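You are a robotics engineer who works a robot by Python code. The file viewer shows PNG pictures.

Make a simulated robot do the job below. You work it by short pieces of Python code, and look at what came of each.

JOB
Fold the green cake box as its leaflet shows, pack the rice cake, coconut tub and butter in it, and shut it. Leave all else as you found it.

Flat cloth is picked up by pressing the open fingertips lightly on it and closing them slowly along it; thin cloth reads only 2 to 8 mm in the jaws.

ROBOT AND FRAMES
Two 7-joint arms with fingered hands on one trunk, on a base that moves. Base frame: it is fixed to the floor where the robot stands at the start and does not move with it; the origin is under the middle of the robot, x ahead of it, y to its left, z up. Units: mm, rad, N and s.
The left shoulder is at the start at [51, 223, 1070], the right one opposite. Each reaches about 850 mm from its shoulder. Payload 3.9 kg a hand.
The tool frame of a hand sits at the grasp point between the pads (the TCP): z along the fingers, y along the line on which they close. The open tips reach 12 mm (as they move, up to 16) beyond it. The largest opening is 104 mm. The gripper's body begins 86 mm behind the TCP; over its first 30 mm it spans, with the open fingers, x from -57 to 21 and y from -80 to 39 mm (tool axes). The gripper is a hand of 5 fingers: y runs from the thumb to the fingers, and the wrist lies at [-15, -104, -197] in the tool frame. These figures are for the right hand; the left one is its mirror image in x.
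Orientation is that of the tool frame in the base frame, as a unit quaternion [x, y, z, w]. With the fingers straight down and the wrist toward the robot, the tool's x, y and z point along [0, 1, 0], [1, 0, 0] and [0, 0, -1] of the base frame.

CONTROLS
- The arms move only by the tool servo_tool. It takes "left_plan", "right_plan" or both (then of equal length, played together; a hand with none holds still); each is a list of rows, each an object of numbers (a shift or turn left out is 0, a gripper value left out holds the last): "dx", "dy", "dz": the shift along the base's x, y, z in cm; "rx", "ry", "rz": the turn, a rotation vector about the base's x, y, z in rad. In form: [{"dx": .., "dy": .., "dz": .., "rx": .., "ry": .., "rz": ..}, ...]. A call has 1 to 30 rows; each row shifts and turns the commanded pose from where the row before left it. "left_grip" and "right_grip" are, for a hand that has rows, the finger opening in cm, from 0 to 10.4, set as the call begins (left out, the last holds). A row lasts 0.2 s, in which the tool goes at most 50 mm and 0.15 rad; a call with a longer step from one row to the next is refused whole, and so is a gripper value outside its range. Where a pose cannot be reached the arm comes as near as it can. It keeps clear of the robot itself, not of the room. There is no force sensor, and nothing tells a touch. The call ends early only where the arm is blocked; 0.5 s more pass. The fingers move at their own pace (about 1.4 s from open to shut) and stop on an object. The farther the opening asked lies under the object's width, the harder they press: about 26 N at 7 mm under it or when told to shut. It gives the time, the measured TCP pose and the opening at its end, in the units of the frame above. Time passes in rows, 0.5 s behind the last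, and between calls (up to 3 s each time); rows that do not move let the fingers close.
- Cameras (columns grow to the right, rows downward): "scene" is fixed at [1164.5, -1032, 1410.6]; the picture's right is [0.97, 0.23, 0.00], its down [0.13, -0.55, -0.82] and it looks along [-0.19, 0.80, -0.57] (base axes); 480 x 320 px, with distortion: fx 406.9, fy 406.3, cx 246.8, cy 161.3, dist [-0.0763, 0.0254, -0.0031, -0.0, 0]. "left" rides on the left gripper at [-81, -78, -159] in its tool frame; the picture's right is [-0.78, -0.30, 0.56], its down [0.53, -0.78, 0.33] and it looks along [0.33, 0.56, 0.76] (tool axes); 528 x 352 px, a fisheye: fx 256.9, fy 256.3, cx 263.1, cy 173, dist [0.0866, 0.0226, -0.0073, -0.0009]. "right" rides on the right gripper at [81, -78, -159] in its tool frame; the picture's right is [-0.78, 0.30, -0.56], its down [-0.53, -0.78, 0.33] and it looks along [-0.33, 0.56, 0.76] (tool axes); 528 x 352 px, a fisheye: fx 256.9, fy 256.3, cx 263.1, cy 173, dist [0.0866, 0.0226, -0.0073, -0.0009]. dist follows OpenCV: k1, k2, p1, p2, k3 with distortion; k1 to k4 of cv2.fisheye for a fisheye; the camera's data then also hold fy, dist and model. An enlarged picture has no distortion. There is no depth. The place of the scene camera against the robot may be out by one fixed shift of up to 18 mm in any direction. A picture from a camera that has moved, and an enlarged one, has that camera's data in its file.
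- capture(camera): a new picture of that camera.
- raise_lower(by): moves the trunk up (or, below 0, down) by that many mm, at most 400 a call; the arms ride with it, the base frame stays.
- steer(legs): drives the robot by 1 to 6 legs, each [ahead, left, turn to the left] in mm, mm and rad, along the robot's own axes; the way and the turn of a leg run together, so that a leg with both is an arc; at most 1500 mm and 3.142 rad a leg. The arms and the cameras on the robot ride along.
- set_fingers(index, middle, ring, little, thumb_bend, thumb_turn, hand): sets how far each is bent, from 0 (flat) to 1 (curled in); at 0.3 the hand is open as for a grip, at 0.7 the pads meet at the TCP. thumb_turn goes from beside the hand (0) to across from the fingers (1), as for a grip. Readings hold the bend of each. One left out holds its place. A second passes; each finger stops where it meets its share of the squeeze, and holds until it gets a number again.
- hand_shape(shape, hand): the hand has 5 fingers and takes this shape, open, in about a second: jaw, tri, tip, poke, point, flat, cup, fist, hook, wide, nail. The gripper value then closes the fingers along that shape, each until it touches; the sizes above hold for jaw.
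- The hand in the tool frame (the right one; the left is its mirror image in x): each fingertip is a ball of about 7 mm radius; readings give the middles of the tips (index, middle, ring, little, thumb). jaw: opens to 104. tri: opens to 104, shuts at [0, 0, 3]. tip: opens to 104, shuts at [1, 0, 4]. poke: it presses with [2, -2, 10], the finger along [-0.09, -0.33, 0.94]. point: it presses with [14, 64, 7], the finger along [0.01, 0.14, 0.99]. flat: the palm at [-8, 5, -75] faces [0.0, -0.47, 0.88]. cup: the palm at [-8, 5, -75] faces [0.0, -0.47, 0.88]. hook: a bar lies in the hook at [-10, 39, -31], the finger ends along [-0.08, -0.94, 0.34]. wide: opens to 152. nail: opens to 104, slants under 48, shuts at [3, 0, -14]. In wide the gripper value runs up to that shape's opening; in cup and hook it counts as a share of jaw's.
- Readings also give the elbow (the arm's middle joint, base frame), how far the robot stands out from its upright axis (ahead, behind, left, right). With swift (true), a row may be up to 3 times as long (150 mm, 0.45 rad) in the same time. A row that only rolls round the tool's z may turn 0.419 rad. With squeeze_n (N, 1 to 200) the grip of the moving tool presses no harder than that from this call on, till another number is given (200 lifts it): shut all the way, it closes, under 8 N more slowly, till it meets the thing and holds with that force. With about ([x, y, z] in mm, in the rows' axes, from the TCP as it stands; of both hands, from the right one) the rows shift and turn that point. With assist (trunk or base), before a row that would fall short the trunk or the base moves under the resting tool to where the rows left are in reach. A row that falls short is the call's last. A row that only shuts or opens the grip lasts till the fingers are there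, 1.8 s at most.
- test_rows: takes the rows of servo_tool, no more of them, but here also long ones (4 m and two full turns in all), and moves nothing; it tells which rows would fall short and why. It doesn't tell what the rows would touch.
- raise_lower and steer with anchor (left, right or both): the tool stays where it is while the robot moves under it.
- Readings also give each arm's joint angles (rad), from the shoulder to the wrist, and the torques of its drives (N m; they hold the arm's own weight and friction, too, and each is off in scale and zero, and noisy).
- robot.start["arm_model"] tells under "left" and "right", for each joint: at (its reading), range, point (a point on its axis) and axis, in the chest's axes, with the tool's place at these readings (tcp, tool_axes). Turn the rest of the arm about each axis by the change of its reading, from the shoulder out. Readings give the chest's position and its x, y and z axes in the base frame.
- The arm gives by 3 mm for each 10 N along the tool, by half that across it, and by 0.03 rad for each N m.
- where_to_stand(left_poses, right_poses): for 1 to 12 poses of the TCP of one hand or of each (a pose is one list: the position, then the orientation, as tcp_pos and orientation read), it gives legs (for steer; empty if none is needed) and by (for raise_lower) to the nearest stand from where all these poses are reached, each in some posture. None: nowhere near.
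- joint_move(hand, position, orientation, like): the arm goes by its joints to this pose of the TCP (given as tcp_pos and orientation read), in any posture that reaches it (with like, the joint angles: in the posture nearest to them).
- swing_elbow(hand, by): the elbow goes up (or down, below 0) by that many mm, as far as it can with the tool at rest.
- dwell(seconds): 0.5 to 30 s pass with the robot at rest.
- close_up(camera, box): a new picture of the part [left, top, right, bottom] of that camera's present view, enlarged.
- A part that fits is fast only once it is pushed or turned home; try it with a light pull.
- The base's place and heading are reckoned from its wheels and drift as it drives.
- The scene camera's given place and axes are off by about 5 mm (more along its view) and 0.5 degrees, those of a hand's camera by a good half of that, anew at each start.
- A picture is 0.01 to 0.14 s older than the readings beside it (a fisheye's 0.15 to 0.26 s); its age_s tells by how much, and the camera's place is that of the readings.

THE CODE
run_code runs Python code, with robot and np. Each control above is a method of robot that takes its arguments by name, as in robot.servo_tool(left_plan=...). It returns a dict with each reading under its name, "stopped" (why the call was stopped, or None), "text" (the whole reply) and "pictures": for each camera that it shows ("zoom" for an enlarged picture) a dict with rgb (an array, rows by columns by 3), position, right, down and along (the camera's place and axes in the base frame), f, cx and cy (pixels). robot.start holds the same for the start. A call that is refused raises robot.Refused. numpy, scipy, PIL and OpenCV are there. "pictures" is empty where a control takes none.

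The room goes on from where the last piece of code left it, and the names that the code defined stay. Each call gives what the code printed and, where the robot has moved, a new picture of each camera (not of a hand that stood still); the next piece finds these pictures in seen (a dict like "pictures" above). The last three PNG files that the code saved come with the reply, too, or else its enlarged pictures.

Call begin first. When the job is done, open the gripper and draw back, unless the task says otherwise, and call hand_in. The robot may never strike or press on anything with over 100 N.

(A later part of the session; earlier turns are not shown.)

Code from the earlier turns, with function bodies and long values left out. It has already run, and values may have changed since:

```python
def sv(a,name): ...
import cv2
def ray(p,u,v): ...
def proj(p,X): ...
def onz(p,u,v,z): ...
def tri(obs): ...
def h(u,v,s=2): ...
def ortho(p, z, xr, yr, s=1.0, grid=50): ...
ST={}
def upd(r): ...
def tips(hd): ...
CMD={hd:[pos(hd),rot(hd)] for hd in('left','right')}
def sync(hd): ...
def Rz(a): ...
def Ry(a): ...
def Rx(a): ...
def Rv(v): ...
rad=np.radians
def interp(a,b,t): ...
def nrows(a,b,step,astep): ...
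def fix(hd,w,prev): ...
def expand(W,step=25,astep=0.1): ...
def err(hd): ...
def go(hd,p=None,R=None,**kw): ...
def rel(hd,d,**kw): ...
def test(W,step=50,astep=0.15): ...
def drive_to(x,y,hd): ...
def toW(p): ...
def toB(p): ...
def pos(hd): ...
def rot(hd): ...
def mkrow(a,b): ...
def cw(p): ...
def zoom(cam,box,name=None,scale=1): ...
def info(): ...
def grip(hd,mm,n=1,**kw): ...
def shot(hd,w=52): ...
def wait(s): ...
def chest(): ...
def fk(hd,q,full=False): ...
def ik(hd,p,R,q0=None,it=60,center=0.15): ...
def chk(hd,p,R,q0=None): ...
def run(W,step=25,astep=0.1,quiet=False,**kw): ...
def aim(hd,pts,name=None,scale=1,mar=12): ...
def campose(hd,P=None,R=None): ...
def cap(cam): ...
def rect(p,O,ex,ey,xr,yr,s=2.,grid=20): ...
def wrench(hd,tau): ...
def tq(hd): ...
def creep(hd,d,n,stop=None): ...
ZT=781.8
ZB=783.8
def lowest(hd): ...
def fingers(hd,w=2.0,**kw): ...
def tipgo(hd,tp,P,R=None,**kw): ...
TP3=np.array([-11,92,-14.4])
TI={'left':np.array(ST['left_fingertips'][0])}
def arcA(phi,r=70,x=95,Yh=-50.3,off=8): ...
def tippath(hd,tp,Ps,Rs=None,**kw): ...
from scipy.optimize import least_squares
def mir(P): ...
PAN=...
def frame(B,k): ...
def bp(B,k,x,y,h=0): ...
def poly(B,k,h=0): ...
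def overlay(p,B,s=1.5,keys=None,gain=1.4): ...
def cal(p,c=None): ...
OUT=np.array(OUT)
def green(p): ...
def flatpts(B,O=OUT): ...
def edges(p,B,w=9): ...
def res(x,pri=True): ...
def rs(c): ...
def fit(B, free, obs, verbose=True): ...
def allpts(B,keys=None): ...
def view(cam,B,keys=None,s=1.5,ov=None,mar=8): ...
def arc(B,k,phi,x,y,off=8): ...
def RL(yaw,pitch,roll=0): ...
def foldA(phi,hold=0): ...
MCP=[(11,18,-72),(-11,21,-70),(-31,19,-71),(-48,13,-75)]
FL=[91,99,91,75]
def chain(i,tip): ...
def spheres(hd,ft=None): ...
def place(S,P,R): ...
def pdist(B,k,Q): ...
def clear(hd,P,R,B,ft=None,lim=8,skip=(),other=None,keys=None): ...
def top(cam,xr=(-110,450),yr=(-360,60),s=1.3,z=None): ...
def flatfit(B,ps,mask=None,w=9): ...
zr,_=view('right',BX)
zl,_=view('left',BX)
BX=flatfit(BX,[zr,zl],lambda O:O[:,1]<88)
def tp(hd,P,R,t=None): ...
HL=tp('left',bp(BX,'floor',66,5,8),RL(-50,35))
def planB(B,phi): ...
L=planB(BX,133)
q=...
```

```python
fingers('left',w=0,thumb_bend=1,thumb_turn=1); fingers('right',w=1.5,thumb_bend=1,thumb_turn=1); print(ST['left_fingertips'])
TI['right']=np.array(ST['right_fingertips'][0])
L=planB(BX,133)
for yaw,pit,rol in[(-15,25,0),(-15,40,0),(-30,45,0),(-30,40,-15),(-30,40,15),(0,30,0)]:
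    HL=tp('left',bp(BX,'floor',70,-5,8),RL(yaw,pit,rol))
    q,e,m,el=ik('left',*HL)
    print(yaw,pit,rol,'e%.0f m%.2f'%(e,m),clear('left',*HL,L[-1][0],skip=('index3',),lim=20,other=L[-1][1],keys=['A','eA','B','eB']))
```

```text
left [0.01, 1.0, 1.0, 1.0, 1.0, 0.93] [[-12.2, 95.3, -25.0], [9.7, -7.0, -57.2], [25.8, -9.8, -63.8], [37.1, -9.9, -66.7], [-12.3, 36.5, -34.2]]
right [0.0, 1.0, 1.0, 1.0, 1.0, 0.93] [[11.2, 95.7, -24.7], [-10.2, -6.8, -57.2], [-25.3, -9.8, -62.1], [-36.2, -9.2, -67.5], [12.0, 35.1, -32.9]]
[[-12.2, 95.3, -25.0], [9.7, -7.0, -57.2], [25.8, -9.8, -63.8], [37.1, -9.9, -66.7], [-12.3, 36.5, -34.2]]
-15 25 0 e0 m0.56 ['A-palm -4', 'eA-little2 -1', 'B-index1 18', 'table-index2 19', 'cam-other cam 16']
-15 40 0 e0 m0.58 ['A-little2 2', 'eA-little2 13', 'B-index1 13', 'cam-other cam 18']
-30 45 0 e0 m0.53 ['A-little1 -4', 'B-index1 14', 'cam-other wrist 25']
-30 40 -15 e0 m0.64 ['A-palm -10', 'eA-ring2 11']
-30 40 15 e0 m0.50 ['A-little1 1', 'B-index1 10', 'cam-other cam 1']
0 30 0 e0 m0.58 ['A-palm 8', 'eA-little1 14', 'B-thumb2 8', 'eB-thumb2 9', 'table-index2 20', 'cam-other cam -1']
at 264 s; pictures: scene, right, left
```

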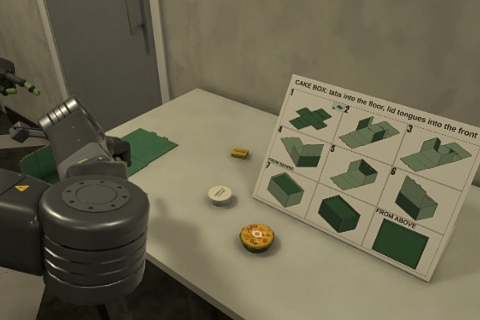

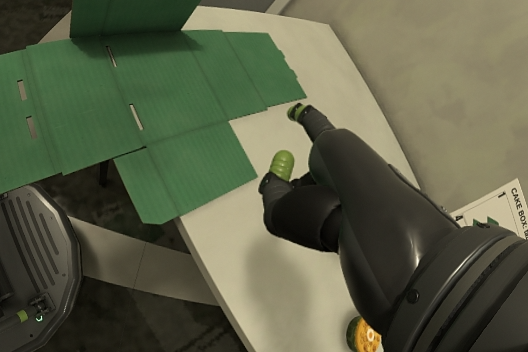

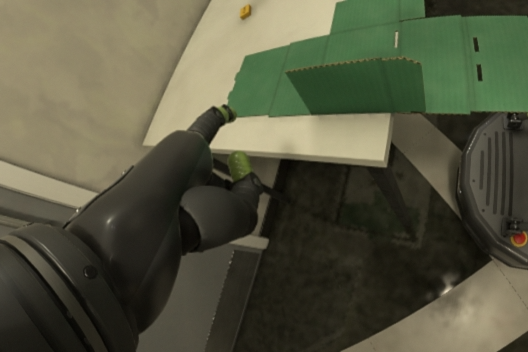

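```python
def minclear(hd,P,R,B,keys,skip=('index3',),ft=None):
    S,N=spheres(hd,ft); Q=place(S,np.array(P,float),R); m=np.array([not any(n.startswith(s) for s in skip) for n in N]); Q=Q[m]
    return min(pdist(B,k,Q).min() for k in keys)
def hh(a,b,fa=None,fb=None):
    Q=place(spheres('left',fa)[0],*a); Q2=place(spheres('right',fb)[0],*b)
    return (np.linalg.norm(Q[:,None,:3]-Q2[None,:,:3],axis=2)-Q[:,None,3]-Q2[None,:,3]).min()
TI['left']=np.array(ST['left_fingertips'][0])
for name,xy,Ls in(('ph1',(45,-35),[L[0],L[4],L[7]]),('ph2',(70,0),[L[12],L[-1]]),('ph2',(90,0),[L[12],L[-1]])):
    out=[]
    for yaw in(-30,-50,-70,-90):
        for pit in(35,50,62):
            H=tp('left',bp(BX,'floor',*xy,8),RL(yaw,pit))
            c=min(minclear('left',*H,b,['A','eA','B','eB']) for b,_ in Ls); d=min(hh(H,r) for _,r in Ls)
            if c>3:
                q,e,m,el=ik('left',*H); out.append((yaw,pit,round(c),round(d),round(e),round(m,2)))
    print(name,xy,out)
```

```text
ph1 (45, -35) [(-30, 35, 18, 83, 0, np.float64(0.6)), (-30, 50, 28, 83, 0, np.float64(0.49)), (-30, 62, 37, 83, 0, np.float64(0.34)), (-50, 35, 10, 89, 0, np.float64(0.61)), (-50, 50, 27, 85, 0, np.float64(0.47)), (-50, 62, 42, 83, 0, np.float64(0.32)), (-70, 35, 12, 93, 0, np.float64(0.61)), (-70, 50, 33, 86, 0, np.float64(0.46)), (-70, 62, 43, 81, 0, np.float64(0.32)), (-90, 35, 19, 95, 0, np.float64(0.61)), (-90, 50, 41, 86, 0, np.float64(0.47)), (-90, 62, 43, 79, 0, np.float64(0.35))]
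ph2 (70, 0) [(-30, 62, 4, -2, 0, np.float64(0.32)), (-50, 62, 8, -3, 0, np.float64(0.31)), (-70, 62, 8, 14, 0, np.float64(0.32)), (-90, 50, 6, 31, 0, np.float64(0.47)), (-90, 62, 8, 16, 0, np.float64(0.35))]
ph2 (90, 0) [(-30, 62, 4, 8, 0, np.float64(0.3)), (-50, 62, 8, 0, 0, np.float64(0.29)), (-70, 62, 8, 11, 0, np.float64(0.31)), (-90, 50, 6, 38, 0, np.float64(0.47)), (-90, 62, 8, 27, 0, np.float64(0.35))]
at 264 s; pictures: none, as the robot has not moved
```

```python
def trim(hd,k=0.7):
    e,w=err(hd); CMD[hd]=[CMD[hd][0]+k*e,Rv(k*w)@CMD[hd][1]]
RH=RL(-90,52)
H1=bp(BX,'floor',48,-33,8)
go('left',*tp('left',[50,-20,930],RL(-80,30)))
go('left',*tp('left',H1+[0,0,120],RH)); trim('left')
go('left',*tp('left',H1+[0,0,8],RH),step=18); trim('left')
P,R=L[0][1]
go('right',P+[-20,-60,140],R); go('right',P+[-20,-50,0],R); trim('right'); go('right',P,R,step=12)
print(tips('left')[0],H1,tips('right')[0])
```

```text
left at [ 45.   76.8 957.1] err [-0.5  1.1  1.1] deg [ 0.1 -0.6 -0. ]
left at [  48.7 -112.5  972.2] err [-1.4  0.4  1.7] deg [-0.1 -0.2 -0.3]
left at [  52.6 -111.3  859.4] err [2.5 1.6 0.9] deg [-0.1 -0.2 -0.3]
NOTE ['right hand out of reach, approached as far as the arm can: row 5 (row 5: joint 4 at its end (1 is at the shoulder); short by 12.0 mm and 0.017 rad)']
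right was off by [31.1 13.5 13.4] now [ -84.2 -411.3  862.5]
right at [-114.2 -414.8  707.8] err [ 1.1  0.  -1.3] deg [ 0.1 -0.   0.3]
right at [ -96.4 -365.   708.8] err [-1.1 -0.2 -0.3] deg [-0.3 -0.1 -0.1]
[  40.3 -189.5  799.9] [  38.  -191.2  790.8] [ -27.4 -312.2  757.3]
at 277 s; pictures: scene, right, left
```

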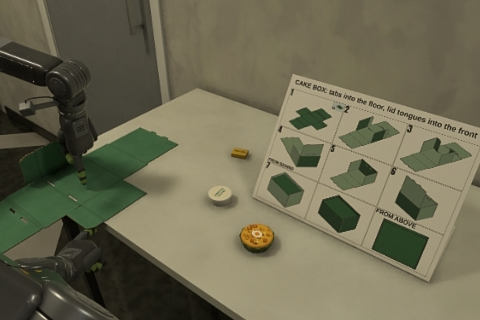

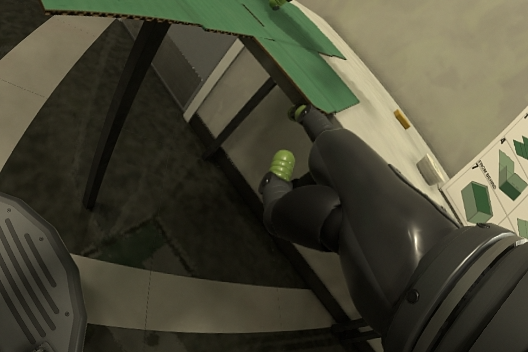

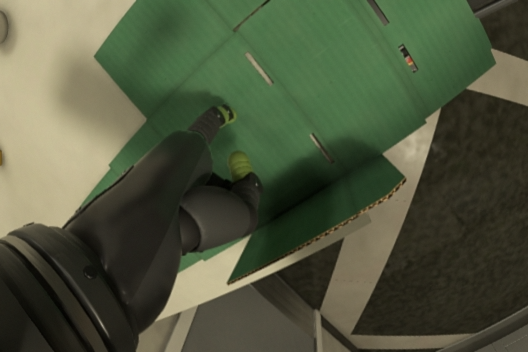

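```python
def poses(hd,Ls,**kw): return run({hd:[(P,R) for P,R in Ls]},**kw)
tl=tq('left')
go('left',*tp('left',H1+[0,0,-3.5],RH),step=5); print(tips('left')[0],wrench('left',tq('left')-tl))
ok=poses('right',[r for _,r in L[1:8]],step=10)
print(tips('right')[0],bp(dict(BX,B=75),'B',-18,-157,-8),tips('left')[0],wrench('left',tq('left')-tl))
wait(1.5)
z1,im1=view('scene',dict(BX,B=75),['A','floor','B','eB','back'],1.5)
if ok: poses('right',[r for _,r in L[8:10]],step=10)
rel('left',[0,0,12],step=8)
z2,im2=view('scene',dict(BX,B=40),['A','floor','B','eB','back'],1.5); sv(np.hstack([im1,im2]),'a.png')
```

```text
left at [  49.7 -113.2  848.3] err [-0.5 -0.4  1.3] deg [-0.6 -0.2  0.2]
[  38.8 -190.2  788.1] [-0.5  1.  11.3]
right at [ -75.2 -356.5  833.4] err [-1.5  0.6 -0.1] deg [ 0.2 -0.3 -0.1]
[ -27.8 -269.7  849.2] [ -26.9 -270.9  849.8] [  40.3 -196.7  789.1] [-2.2  0.3  8. ]
right at [ -57.9 -402.1  820.5] err [ 0.2  1.7 -1.1] deg [ 0.1 -0.  -0.3]
left at [  48.4 -113.2  857.6] err [-1.7 -0.3 -1.4] deg [ 0.1 -0.2  0.1]
at 287 s; pictures: scene, right, left, a.png
```

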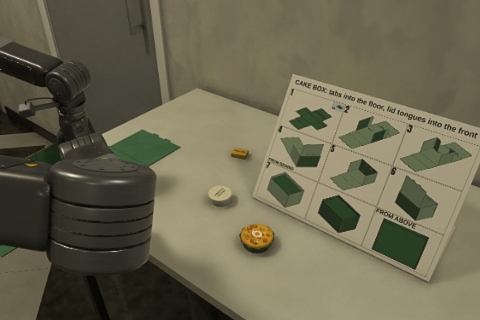

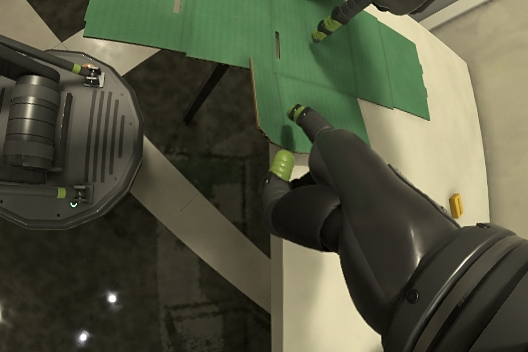

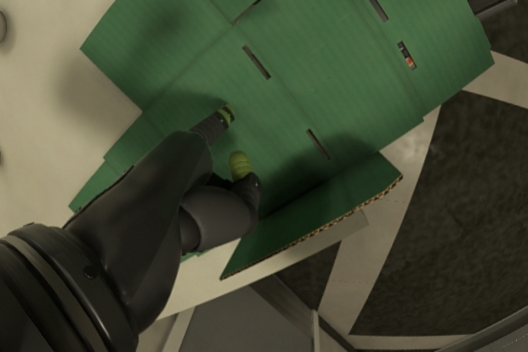

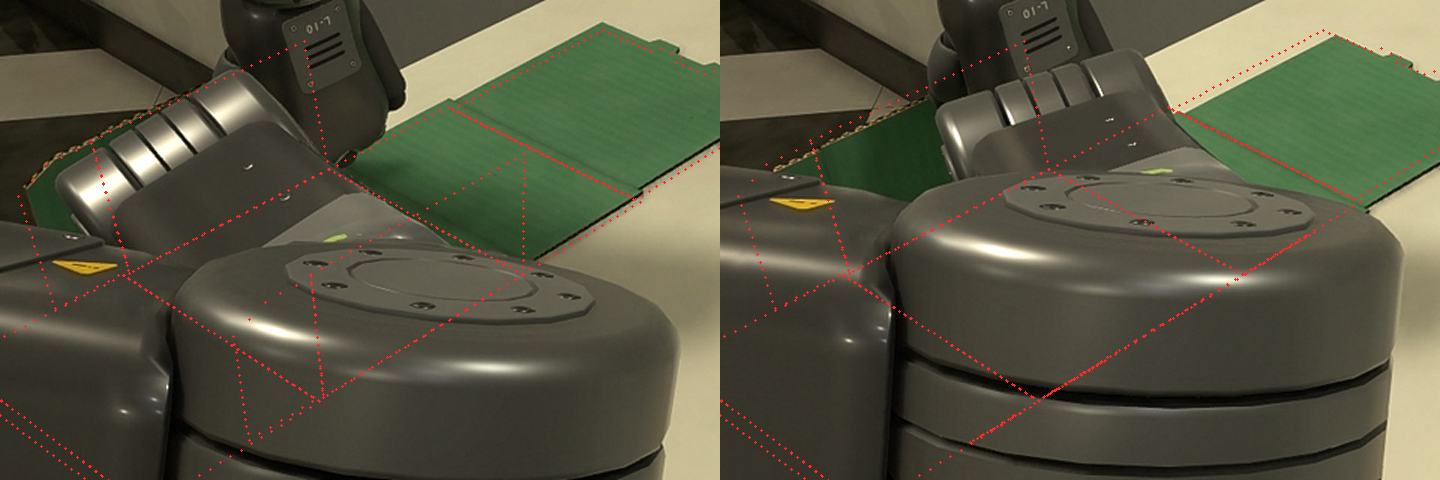

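```python
BX.update(B=5,eB=40)
zr,im=view('right',BX,['floor','B','eB','front'],1.6); sv(im,'a.png')
zl,im=view('left',BX,['floor','B','eB','A','eA'],1.6); sv(im,'b.png')
```

```text
at 287 s; pictures: a.png, b.png
```

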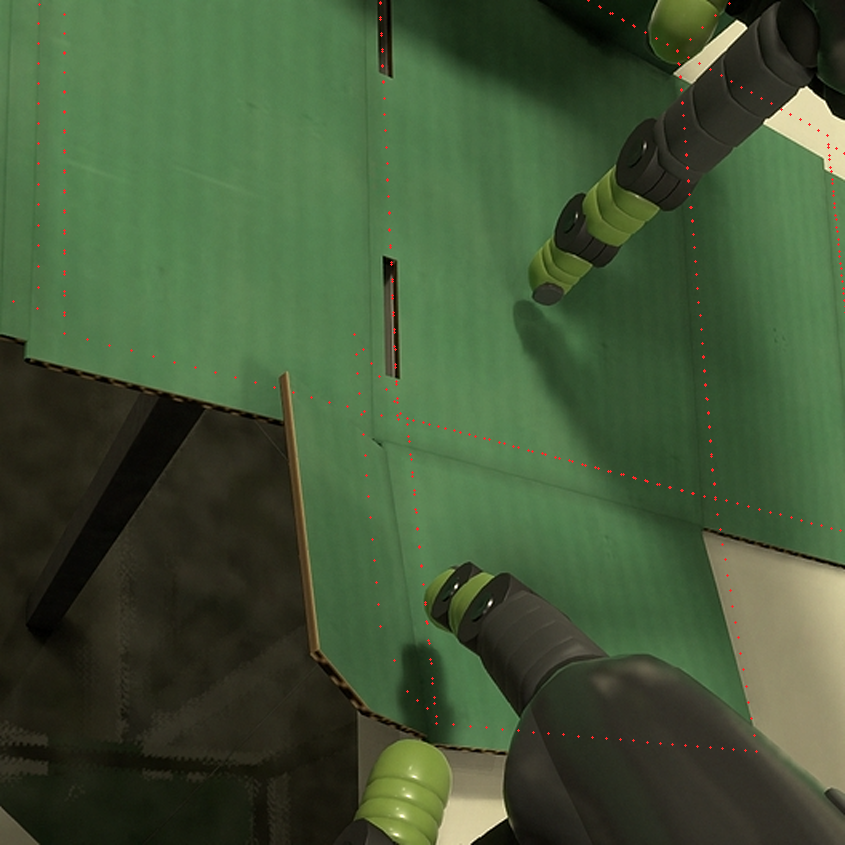

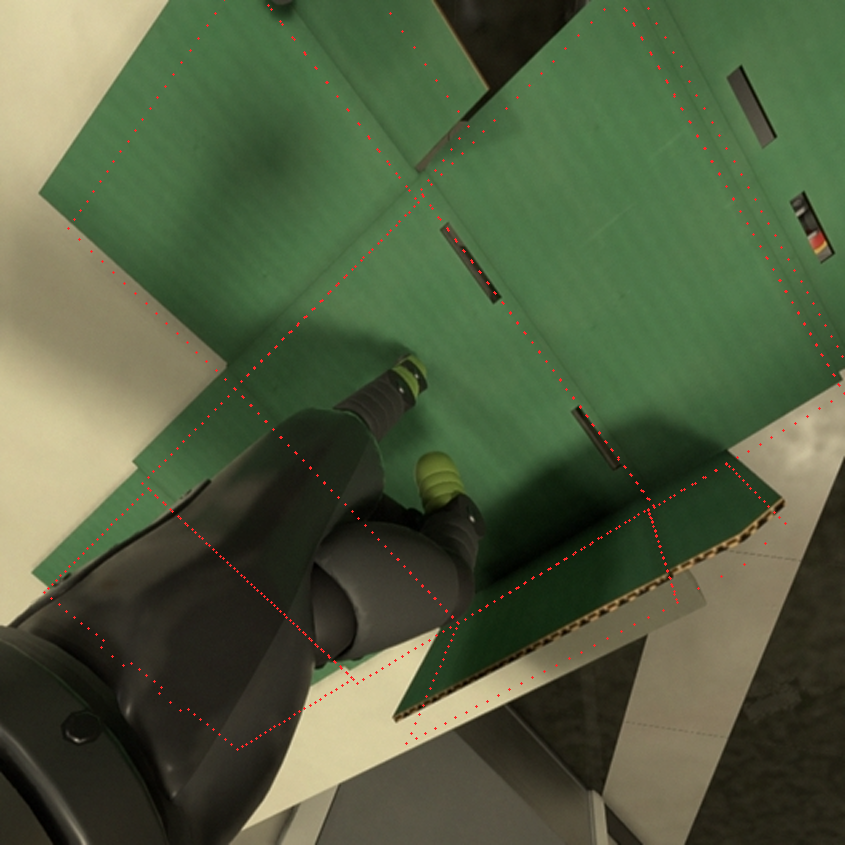

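```python
BX=fit(BX,['x','y','th','A','B','eB','front'],[(zr,1.6,'floor',127,-85.5,703,528),(zr,1.6,'floor',3,-86,383,444),(zr,1.6,'eB',-38,-87.5,284,373),(zr,1.6,'eB',-38,-163,315,652),(zr,1.6,'eB',-21,-173.5,364,712),(zr,1.6,'front',-92,-86.7,26,358),
(zl,1.6,'B',127,-175.3,40,193),(zl,1.6,'floor',127,-85.5,227,362),(zl,1.6,'floor',3,-86,417,170),(zl,1.6,'eB',-38,-87.5,488,89),(zl,1.6,'back',211,-85,133,462),(zl,1.6,'lid',331,-81,33,572),(zl,1.6,'A',127,175.3,395,717),(zl,1.6,'eA',-38,163,783,502)])
```

```text
{'x': -15.8, 'y': -167.0, 'th': -0.1, 'A': 97.9, 'eA': 0, 'B': 10.3, 'eB': 21.4, 'front': -2.3} res [1.5 1.2 0.2 0.5 0.7 1.1 0.6 0.4 0.3 1.3 1.2 1.2 1.5 1.8]
at 287 s; pictures: none, as the robot has not moved
```

```python
rel('right',[0,-10,30],quiet=True)
RH=RL(-90,55); H2=bp(BX,'floor',72,3,8)
go('left',*tp('left',H2+[0,0,8],RH),step=15); trim('left')
E0=bp(dict(BX,B=0),'B',62,-175.3); print(E0)
Rr=RL(70,13)
go('right',*tp('right',[E0[0],E0[1]-40,850],Rr)); trim('right')
go('right',*tp('right',[E0[0],E0[1]-14,ZT+16],Rr),step=12); trim('right')
go('right',*tp('right',[E0[0],E0[1]-14,ZT+9],Rr),step=5)
print(tips('right')[0],clear('right',pos('right'),rot('right'),BX),clear('left',pos('left'),rot('left'),dict(BX,B=133,eB=21),lim=12))
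zr=aim('right',np.array([E0+[-40,0,0],E0+[40,-20,30],E0+[0,30,0]]),'a.png',1.2)
```

```text
left at [ 66.4 -90.3 862.1] err [-2.  -1.3 -0.4] deg [0.1 0.1 0.2]
[  45.9 -342.4  782.8]
right at [  22.1 -476.3  848.1] err [-0.5  2.7  0.6] deg [ 0.1 -0.2 -0.1]
right at [  24.1 -453.9  793.1] err [ 1.5 -0.9 -2.2] deg [ 0.1 -0.1 -0.1]
right at [  23.2 -454.1  789.3] err [ 0.5 -1.   1. ] deg [ 0.1 -0.2 -0.1]
[  46.8 -356.7  790.8] ['table-index3 2'] ['floor-index3 6', 'A-middle2 11', 'table-index3 8']
at 293 s; pictures: scene, right, left, a.png
```

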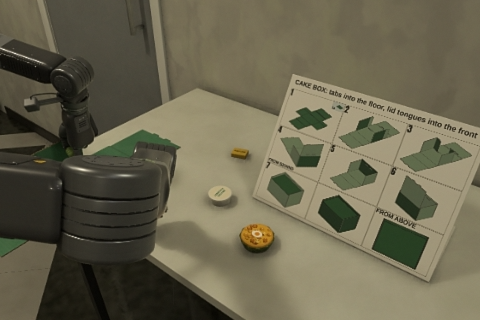

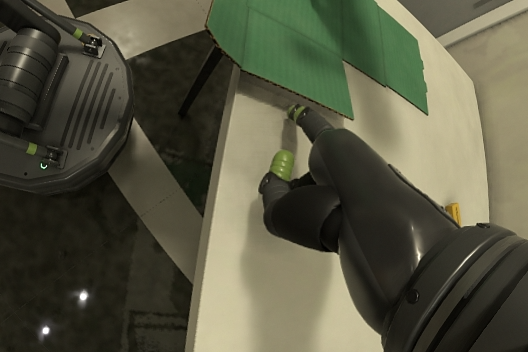

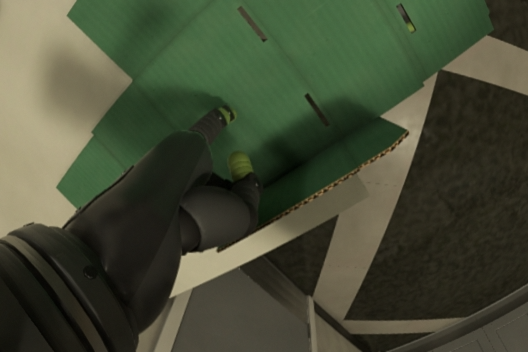

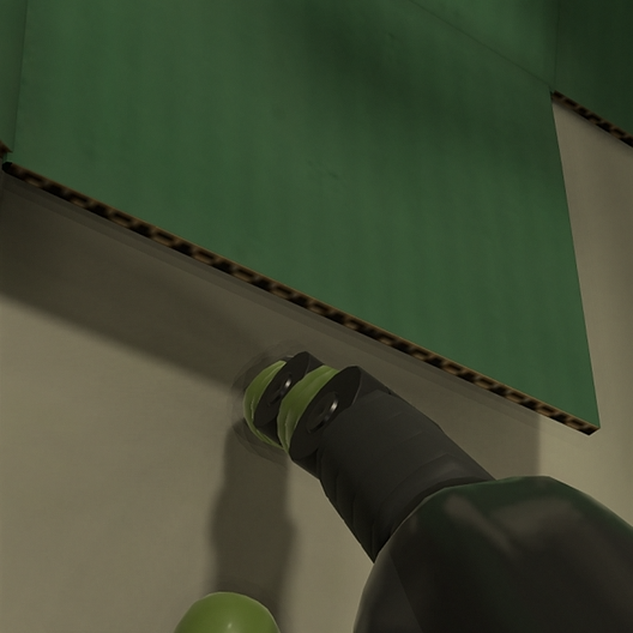

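```python
def arcB(f,r,x=62,off=8): return bp(dict(BX,B=f),'B',x,-85.5-r,-off)
tl=tq('left')
go('left',*tp('left',H2+[0,0,-2],RH),step=5); print(tips('left')[0],wrench('left',tq('left')-tl))
Ps=[np.array([E0[0],E0[1]+2,ZT+8.2]),np.array([E0[0],E0[1]+7,ZT+9.5]),arcB(15,79),arcB(22,77),arcB(32,75),arcB(44,73),arcB(55,72)]
poses('right',[tp('right',P,RL(70,p)) for P,p in zip(Ps,[13,13,13,11,8,5,5])],step=5)
print(tips('right')[0],Ps[-1],tips('left')[0],wrench('left',tq('left')-tl))
```

```text
left at [ 68.7 -89.5 854.4] err [ 0.3 -0.5  1.9] deg [-0.3  0.1  0.1]
[  56.9 -165.   790.3] [0.7 0.3 7.4]
right at [  22.2 -395.7  822.1] err [-0.9  0.2  1.2] deg [0.1 0.2 0.2]
[  37.1 -299.2  837.1] [  46.  -300.5  837.2] [  53.1 -166.4  790.4] [1.9 0.2 4.5]
at 298 s; pictures: scene, right, left
```

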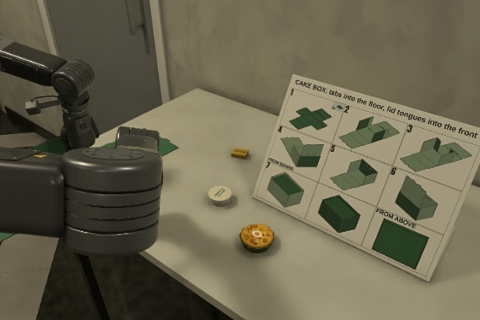

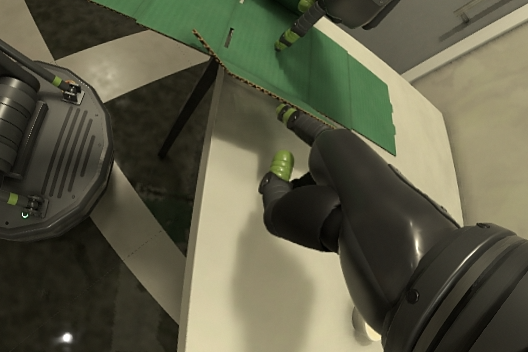

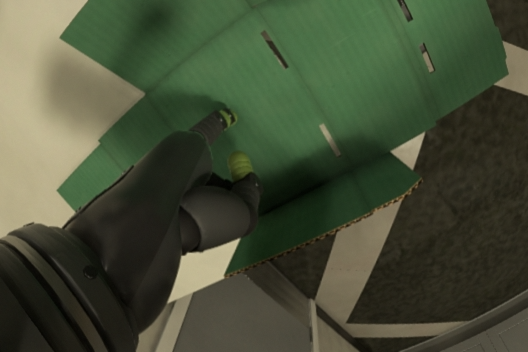

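```python
BX.update(B=55)
zr,im=view('right',BX,['floor','B','eB','back'],1.5); sv(im,'a.png')
zl,im=view('left',BX,['floor','B','eB','A','eA'],1.5); sv(im,'b.png')
```

```text
at 298 s; pictures: a.png, b.png
```

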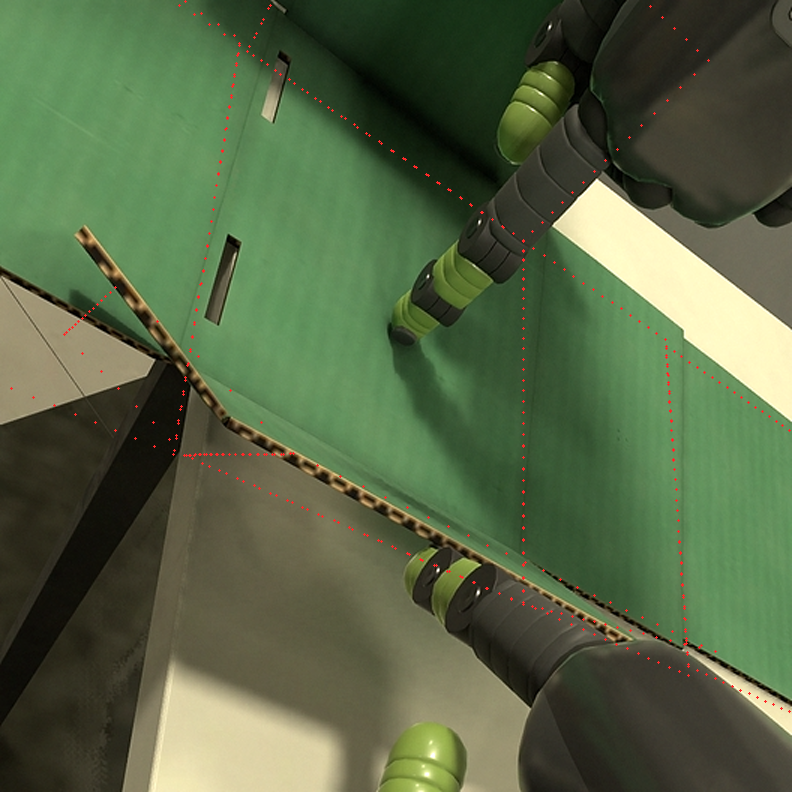

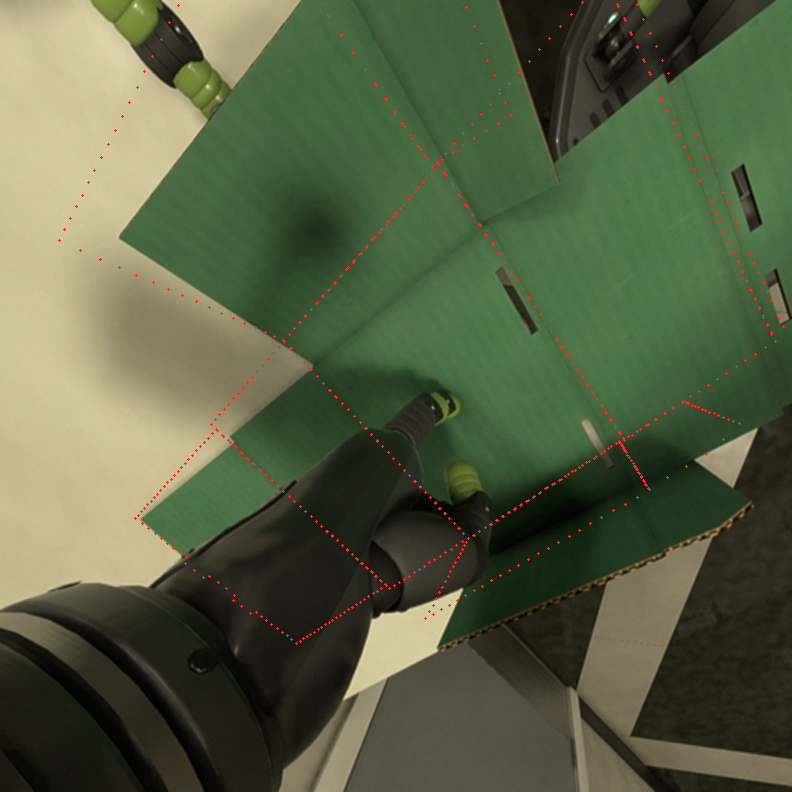

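```python
BX=fit(BX,['x','y','th','A','B','eB'],[(zr,1.5,'back',211,85,683,330),(zr,1.5,'floor',127,85.5,548,229),(zr,1.5,'eB',-38,-163,80,232),(zr,1.5,'B',3,-175.3,228,421),(zr,1.5,'back',211,-85,684,647),
(zl,1.5,'B',127,-175.3,120,237),(zl,1.5,'floor',127,-85.5,312,366),(zl,1.5,'floor',3,-86,483,224),(zl,1.5,'eB',-38,-87.5,559,182),(zl,1.5,'back',211,-85,229,437),(zl,1.5,'lid',331,-81,141,519),(zl,1.5,'A',127,175.3,440,648),(zl,1.5,'eA',-38,163,752,505)])
R_,t_=frame(BX,'B'); print((tips('right')[0]-t_)@R_); R_,t_=frame(BX,'floor'); print((tips('left')[0]-t_)@R_)
```

```text
{'x': -10.8, 'y': -135.5, 'th': -5.3, 'A': 97.0, 'eA': 0, 'B': 40.4, 'eB': 22.8, 'front': -2.3} res [0.8 3.3 0.4 0.4 2.1 0.3 0.9 1.9 1.3 0.9 1.4 2.3 1.8]
[  62.8 -176.3   -6. ]
[ 66.5 -24.8   7.6]
at 298 s; pictures: none, as the robot has not moved
```

```python
P=CMD['right'][0]+CMD['right'][1]@TI['right']
go('right',*tp('right',P+[0,-6,-22],RL(65,3)),step=6)
rel('left',[0,0,12],step=8,quiet=True)
RH=RL(-95,44); H2=bp(BX,'floor',72,-4,8)
print(clear('left',*tp('left',H2,RH),dict(BX,B=133),lim=12))
go('left',*tp('left',H2+[0,0,8],RH),step=10); trim('left')
BX['B']=27
zr,im=view('right',BX,['floor','B','eB','back'],1.3); sv(im,'a.png')
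zl,im=view('left',BX,['floor','B','eB','A','eA'],1.3); sv(im,'b.png')
```

```text
right at [  14.4 -399.1  795.5] err [-0.8 -0.2 -0. ] deg [-0.1 -0.1  0.1]
['floor-index3 -1', 'A-middle2 0', 'table-index3 1']
left at [ 79.7 -60.8 846.4] err [-0.5  0.8 -0.6] deg [-0.1 -0.2  0. ]
at 302 s; pictures: scene, right, left, a.png, b.png
```

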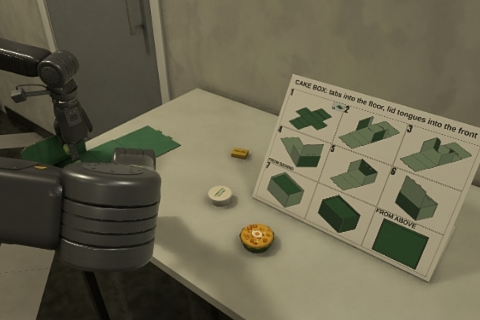

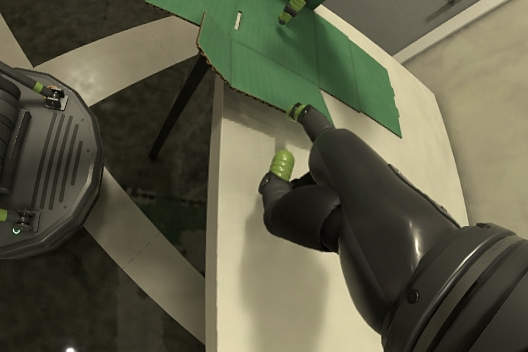

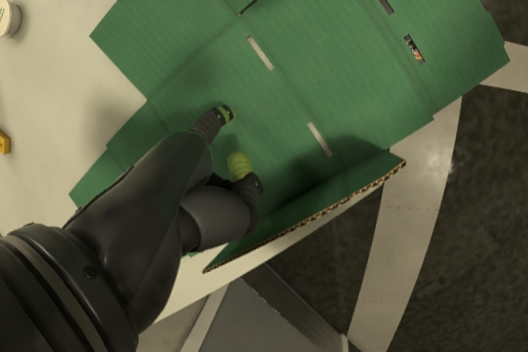

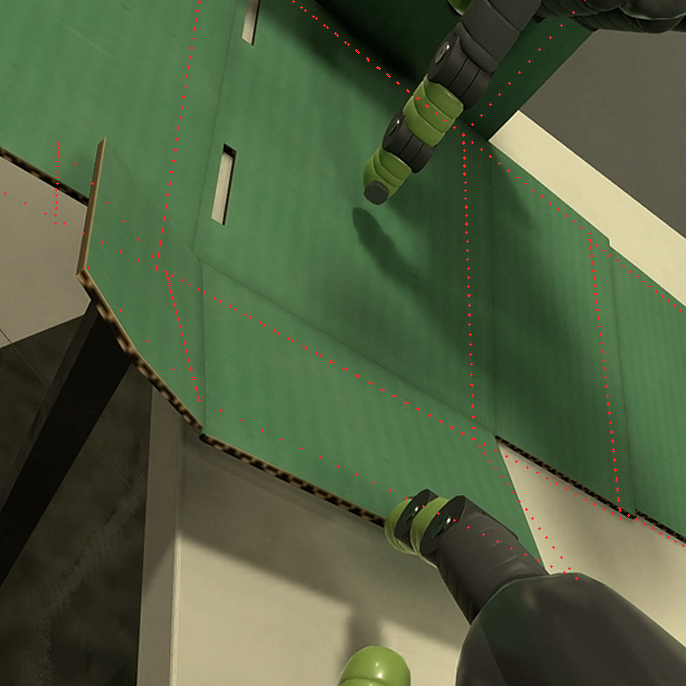

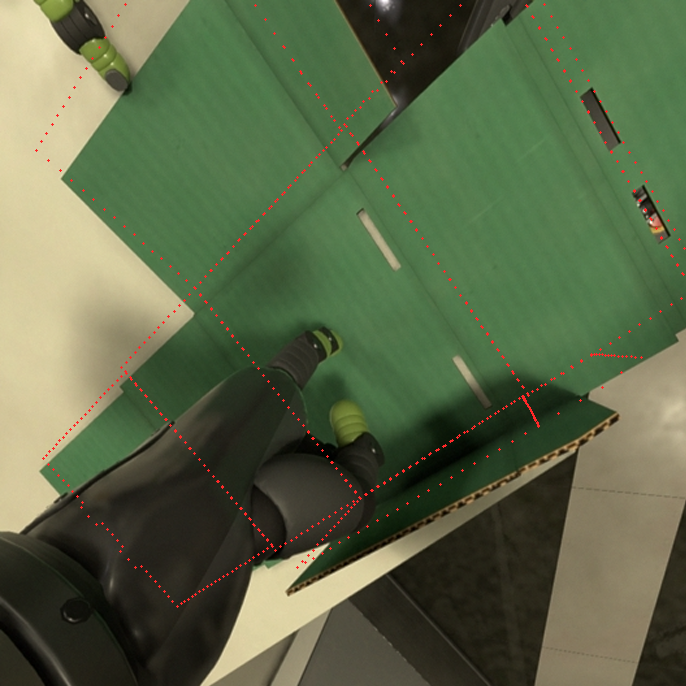

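```python
BX=fit(BX,['x','y','th','A','B','eB'],[(zr,1.3,'back',211,85,609,240),(zr,1.3,'floor',127,85.5,490,140),(zr,1.3,'eB',-38,-163,81,271),(zr,1.3,'eB',-38,-87.5,104,139),(zr,1.3,'B',3,-175.3,204,436),(zr,1.3,'back',211,-85,634,515),(zr,1.3,'floor',127,-85.5,496,437),
(zl,1.3,'B',127,-175.3,62,178),(zl,1.3,'floor',127,-85.5,194,313),(zl,1.3,'floor',3,-86,343,167),(zl,1.3,'eB',-38,-87.5,397,105),(zl,1.3,'back',211,-85,120,387),(zl,1.3,'lid',331,-81,40,471),(zl,1.3,'A',127,175.3,288,593),(zl,1.3,'eA',-38,163,618,416)])
R_,t_=frame(BX,'B'); print((tips('right')[0]-t_)@R_); R_,t_=frame(BX,'floor'); print((tips('left')[0]-t_)@R_)
```

```text
{'x': 4.2, 'y': -123.4, 'th': -6.9, 'A': 97.1, 'eA': 0, 'B': 15.8, 'eB': 21.5, 'front': -2.3} res [0.4 0.6 0.6 0.2 0.9 1.2 2.6 0.8 0.4 1.9 0.7 1.5 1.3 1.4 0.7]
[  62.6 -181.7    5.9]
[ 58.8 -15.4  14.9]
at 302 s; pictures: none, as the robot has not moved
```

```python
Yw=90+BX['th']-5
def lb(r,hh_): return bp(dict(BX,B=0),'B',62,-85.5-r,hh_-1)
rel('right',[0,-15,0],quiet=True)
go('right',*tp('right',lb(104,15),RL(Yw,10)),step=10); trim('right')
go('right',*tp('right',lb(100,9),RL(Yw,10)),step=5); trim('right')
RH=RL(-95,44); H2=bp(BX,'floor',72,-6,8)
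go('left',*tp('left',H2+[0,0,6],RH),step=10); trim('left')
tl=tq('left')
go('left',*tp('left',H2+[0,0,-3],RH),step=5); print(tips('left')[0],wrench('left',tq('left')-tl))
W=[(lb(82,9),10),(lb(75,15),3),(lb(70,23),-5),(arcB(35,68),-9),(arcB(50,67),-8),(arcB(65,67),-3),(arcB(80,67),2),(arcB(95,67),7),(arcB(110,67),12),(arcB(122,67),15),(arcB(133,67),18)]
poses('right',[tp('right',P,RL(Yw,p)) for P,p in W],step=9)
print(tips('right')[0],W[-1][0],tips('left')[0],wrench('left',tq('left')-tl))
zl1,im=view('left',dict(BX,B=130),['floor','B','eB','A','eA'],1.3); sv(im,'a.png')
wait(1)
poses('right',[tp('right',P,RL(Yw,p)) for P,p in [(arcB(115,70,off=10),15),(arcB(95,72,off=12),10),(arcB(70,78,off=14),5),(arcB(50,100,off=14),5)]],step=12)
rel('left',[0,0,12],step=8,quiet=True)
zr,im=view('right',dict(BX,B=90),['floor','B','eB','back'],1.3); sv(im,'b.png')
zl,im=view('left',dict(BX,B=90),['floor','B','eB','A','eA'],1.3); sv(im,'c.png')
```

```text
right at [  34.  -418.4  790.9] err [ 0.3 -0.7  1.8] deg [-0.   0.3  0.3]
right at [  33.2 -414.5  782.6] err [-0.9 -0.7 -0.5] deg [-0.  -0.  -0.1]
left at [ 95.8 -53.5 845.5] err [1.2 0.  0.5] deg [-0.1 -0.2 -0. ]
left at [ 93.2 -54.7 837.9] err [-1.4 -1.2  1.9] deg [-0.5  0.2  0.2]
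[  75.  -139.9  789.8] [1.7 0.1 5.8]
right at [  50.2 -274.8  844.3] err [-0.7  0.2  1. ] deg [-0.1 -0.1 -0. ]
[  61.2 -180.4  834.1] [  60.3 -176.2  837.3] [  69.5 -137.4  788.8] [-0.7 -1.2  4.8]
right at [  37.7 -386.1  833.3] err [ 0.4  1.8 -0.8] deg [ 0.1 -0.2 -0. ]
at 317 s; pictures: scene, right, left, a.png, b.png, c.png
```

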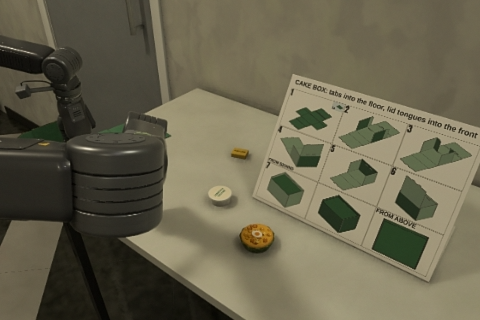

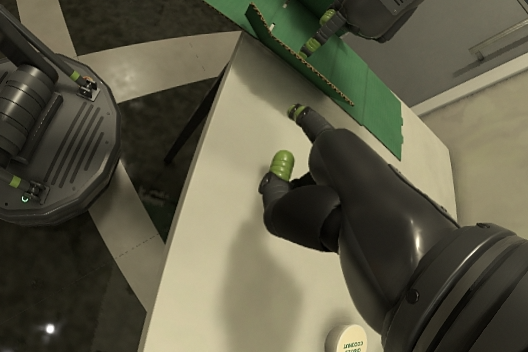

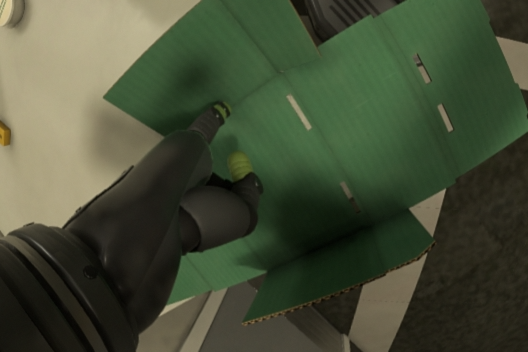

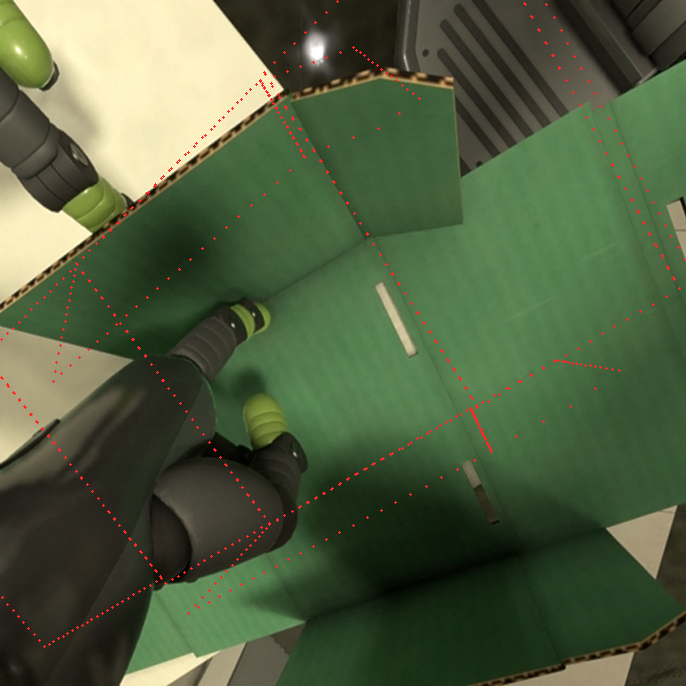

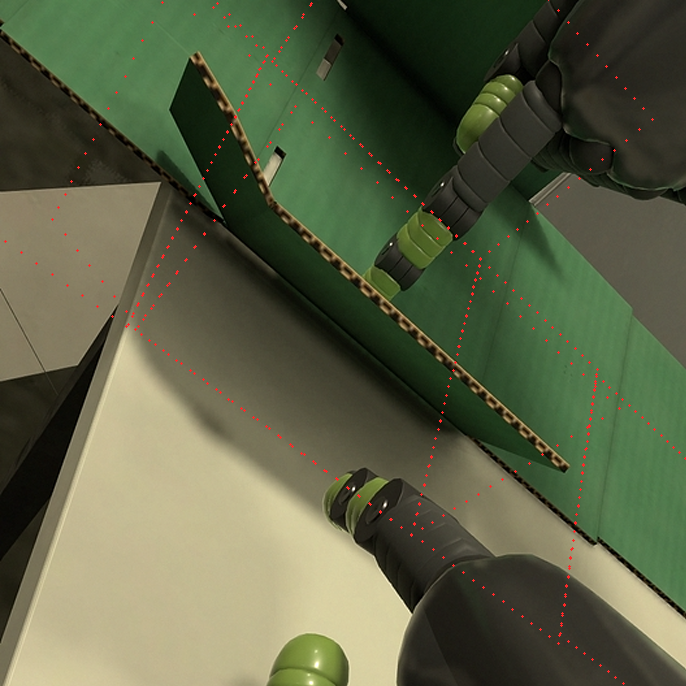

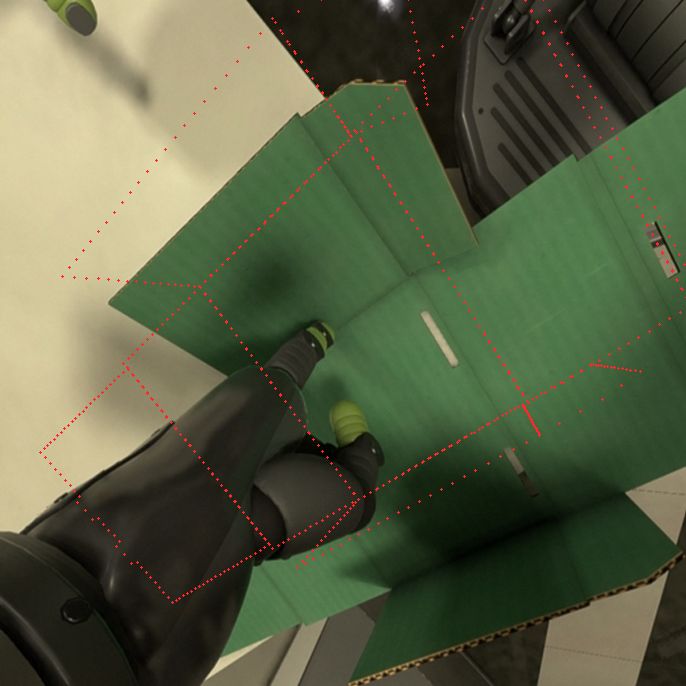

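```python
BX.update(y=-60,B=55)
BX=fit(BX,['x','y','th','A','B','eB'],[(zr,1.3,'back',211,85,632,307),(zr,1.3,'floor',127,85.5,531,200),(zr,1.3,'eB',-38,-163,196,55),(zr,1.3,'eB',-38,-87.5,170,108),(zr,1.3,'B',3,-175.3,271,204),(zr,1.3,'back',211,-85,595,541),(zr,1.3,'B',127,-175.3,567,467),
(zl,1.3,'B',127,-175.3,108,301),(zl,1.3,'floor',3,-86,410,275),(zl,1.3,'eB',-38,-87.5,478,245),(zl,1.3,'eB',-38,-163,404,82),(zl,1.3,'floor',127,85.5,393,588),(zl,1.3,'back',211,85,303,625),(zl,1.3,'eA',-38,163,682,553),(zl,1.3,'front',-92,-86.7,573,155)])
R_,t_=frame(BX,'floor'); print((tips('left')[0]-t_)@R_)
b=fit(dict(BX,B=90),['x','y','th','B'],[(zl1,1.3,'B',3,-175.3,284,94),(zl1,1.3,'floor',3,-86,370,238),(zl1,1.3,'eB',-38,-87.5,463,223),(zl1,1.3,'floor',127,85.5,305,620),(zl1,1.3,'back',211,85,197,656)])
```

```text
{'x': 30.1, 'y': -51.6, 'th': -9.0, 'A': 96.6, 'eA': 0, 'B': 42.8, 'eB': 21.6, 'front': -2.3} res [1.4 1.  1.1 1.3 1.2 0.8 0.4 1.3 0.6 0.6 0.8 1.5 2.9 0.5 1.1]
[ 56.7 -77.7  15.9]
{'x': 23.1, 'y': -44.9, 'th': -14.2, 'A': 96.6, 'eA': 0, 'B': 68.0, 'eB': 21.6, 'front': -2.3} res [1.1 1.6 1.  1.3 1.1]
at 317 s; pictures: none, as the robot has not moved
```

```python
for yaw in(-40,-70,-100):
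    for pit in(10,15,22,30):
        H=tp('left',bp(BX,'floor',65,-68,8),RL(yaw,pit))
        Rr_=tp('right',arcB(133,67),RL(76,18))
        q,e,m,el=ik('left',*H)
        print(yaw,pit,'e%.0f m%.2f'%(e,m),clear('left',*H,dict(BX,B=135),skip=('index3',),lim=8,other=Rr_))
```

```text
-40 10 e0 m0.57 ['B-index2 -10', 'eB-thumb2 -11', 'index1-other index3 15']
-40 15 e0 m0.60 ['B-index2 -9', 'eB-thumb2 -10', 'index1-other index3 12']
-40 22 e0 m0.66 ['B-index2 -9', 'eB-thumb2 -10', 'index1-other index3 7']
-40 30 e0 m0.67 ['B-index2 -8', 'eB-thumb2 -1', 'index1-other index3 3']
-70 10 e0 m0.87 ['B-index1 -3', 'index1-other index3 6']
-70 15 e0 m0.87 ['B-index1 -10', 'index1-other index3 2']
-70 22 e0 m0.77 ['B-index2 -9', 'index1-other index3 -3']
-70 30 e0 m0.67 ['B-index2 -8', 'index1-other index3 -8']
-100 10 e0 m0.72 ['B-index2 -1', 'index1-other index3 4']
-100 15 e0 m0.71 ['B-index1 -5', 'index1-other index3 1']
-100 22 e0 m0.69 ['B-index1 -10', 'index1-other index3 -5']
-100 30 e0 m0.64 ['B-index2 -9', 'index1-other index3 -11']
at 317 s; pictures: none, as the robot has not moved
```

```python
def foldwall(k,hh_,hp,phi,start,xs=(45,85),hold=1.5,r=67,pics=True):
    # k wall, hh_ bracing hand, hp pushing hand
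    sg=1 if k=='A' else -1
    RH=RL(BX['th']+sg*85,10); Yw=BX['th']-sg*85
    def brace(f,dz=-2.5): return tp(hh_,bp(BX,'floor',xs[0],sg*(85.5-max(8/np.tan(rad(180-f)/2),6)),8+dz),RH)
    def push(f,off=8,rr=r): return tp(hp,bp(dict(BX,**{k:f}),k,xs[1],sg*(85.5+rr),-off),RL(Yw,np.interp(f,[35,65,95,135],[-9,-3,7,18])))
    return brace,push
brace,push=foldwall('B','left','right',138,43)
for f in(43,90,138): print(clear('left',*brace(f),dict(BX,B=f),skip=('index3',),other=push(f)),clear('right',*push(f),dict(BX,B=f),skip=('index3',)))
P,R=brace(43,0)
go('left',*tp('left',bp(BX,'floor',50,-70,70),RL(-95,30)),step=15)
go('left',P+[0,3,40],R,step=15); trim('left')
go('left',P+[0,1,5],R,step=10); trim('left')
P,R=push(36,8,100); go('right',P,R,step=12); trim('right')
go('right',*push(34,8,69),step=10)
print(tips('left')[0],tips('right')[0])
zr,im=view('right',BX,['floor','B','eB','back'],1.2); sv(im,'a.png')
```

```text
['floor-middle1 7'] ['B-index2 5']
['floor-middle1 7'] []
['floor-middle1 7', 'B-index1 0', 'index1-other index3 30'] []
left at [ 88.  -34.8 878.5] err [-0.9  0.1 -0.3] deg [-0.2  0.1 -0.2]
left at [ 80.7 -37.1 823.9] err [-0.4 -0.   1.2] deg [-0.1  0.2 -0. ]
left at [ 80.3 -39.3 786.3] err [-0.9 -0.2 -1.4] deg [ 0.3 -0.1 -0.1]
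right at [  76.6 -323.6  796.6] err [0.4 1.1 0.5] deg [-0.2  0.  -0.1]
right at [  79.6 -302.8  775.8] err [-0.4 -1.9  0.4] deg [ 0.  -0.4 -0.1]
[  61.8 -137.3  794.9] [  89.9 -211.5  815. ]
at 326 s; pictures: scene, right, left, a.png
```

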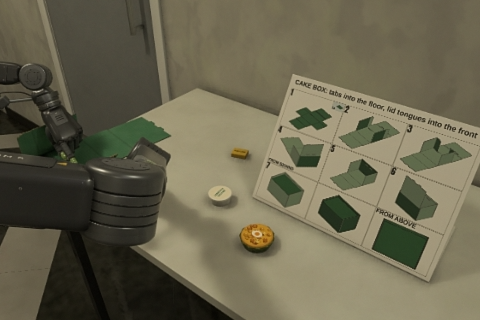

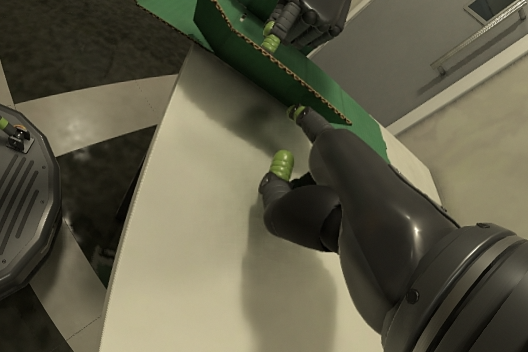

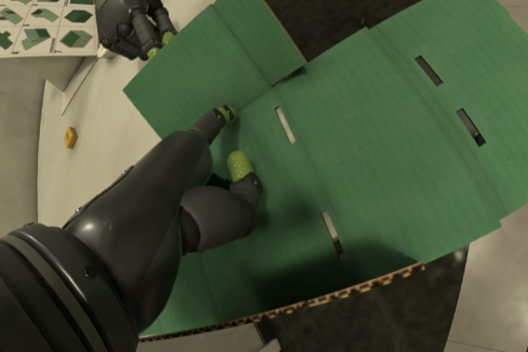

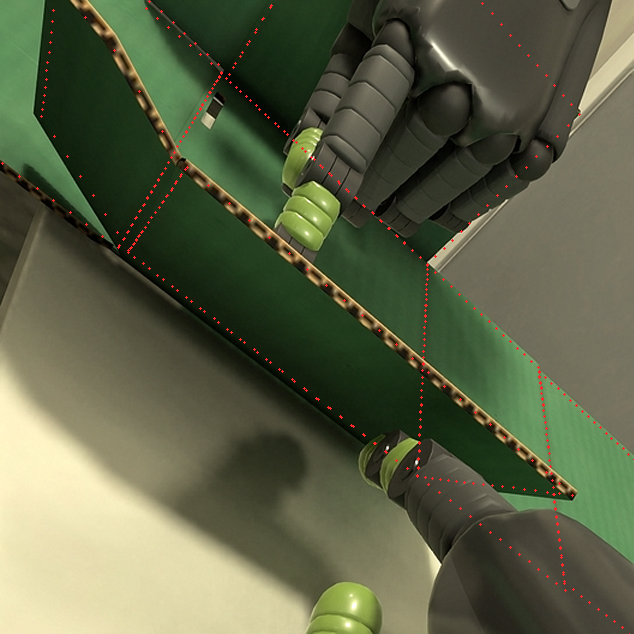

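```python
def both(hh_,hp,A,B_,**kw): return run({hh_:A,hp:B_},**kw)
tl=tq('left'); tr=tq('right')
go('left',*brace(43),step=5,quiet=True)
fs=[45,58,70,82,94,106,117,127,136]
both('left','right',[brace(f) for f in fs],[push(f) for f in fs],step=9)
print(tips('left')[0],tips('right')[0],wrench('left',tq('left')-tl),wrench('right',tq('right')-tr))
zl1,im=view('left',dict(BX,B=130),['floor','B','eB'],1.3); sv(im,'a.png')
wait(1)
poses('right',[push(118,10,70),push(98,12,72),push(75,14,78),push(55,14,100)],step=12)
rel('left',[0,12,25],step=10,quiet=True)
zr,im=view('right',dict(BX,B=90),['floor','B','eB','back'],1.3); sv(im,'b.png')
zl,im=view('left',dict(BX,B=90),['floor','B','eB','A','eA'],1.3); sv(im,'c.png')
```

```text
left at [ 85.2 -26.2 781.1] err [1.9 0.2 0.9] deg [-0.5  0.1  0.2]
right at [  94.1 -205.3  843.1] err [-0.3  0.4  1.9] deg [ 1.  -0.5 -0.1]
[  65.4 -122.3  788.8] [ 103.6 -108.1  836.6] [2.1 1.7 3.3] [-6.9 -6.8  3.8]
right at [  78.2 -309.7  824.4] err [0.  0.8 0.7] deg [-0.1 -0.4  0. ]
at 336 s; pictures: scene, right, left, a.png, b.png, c.png
```

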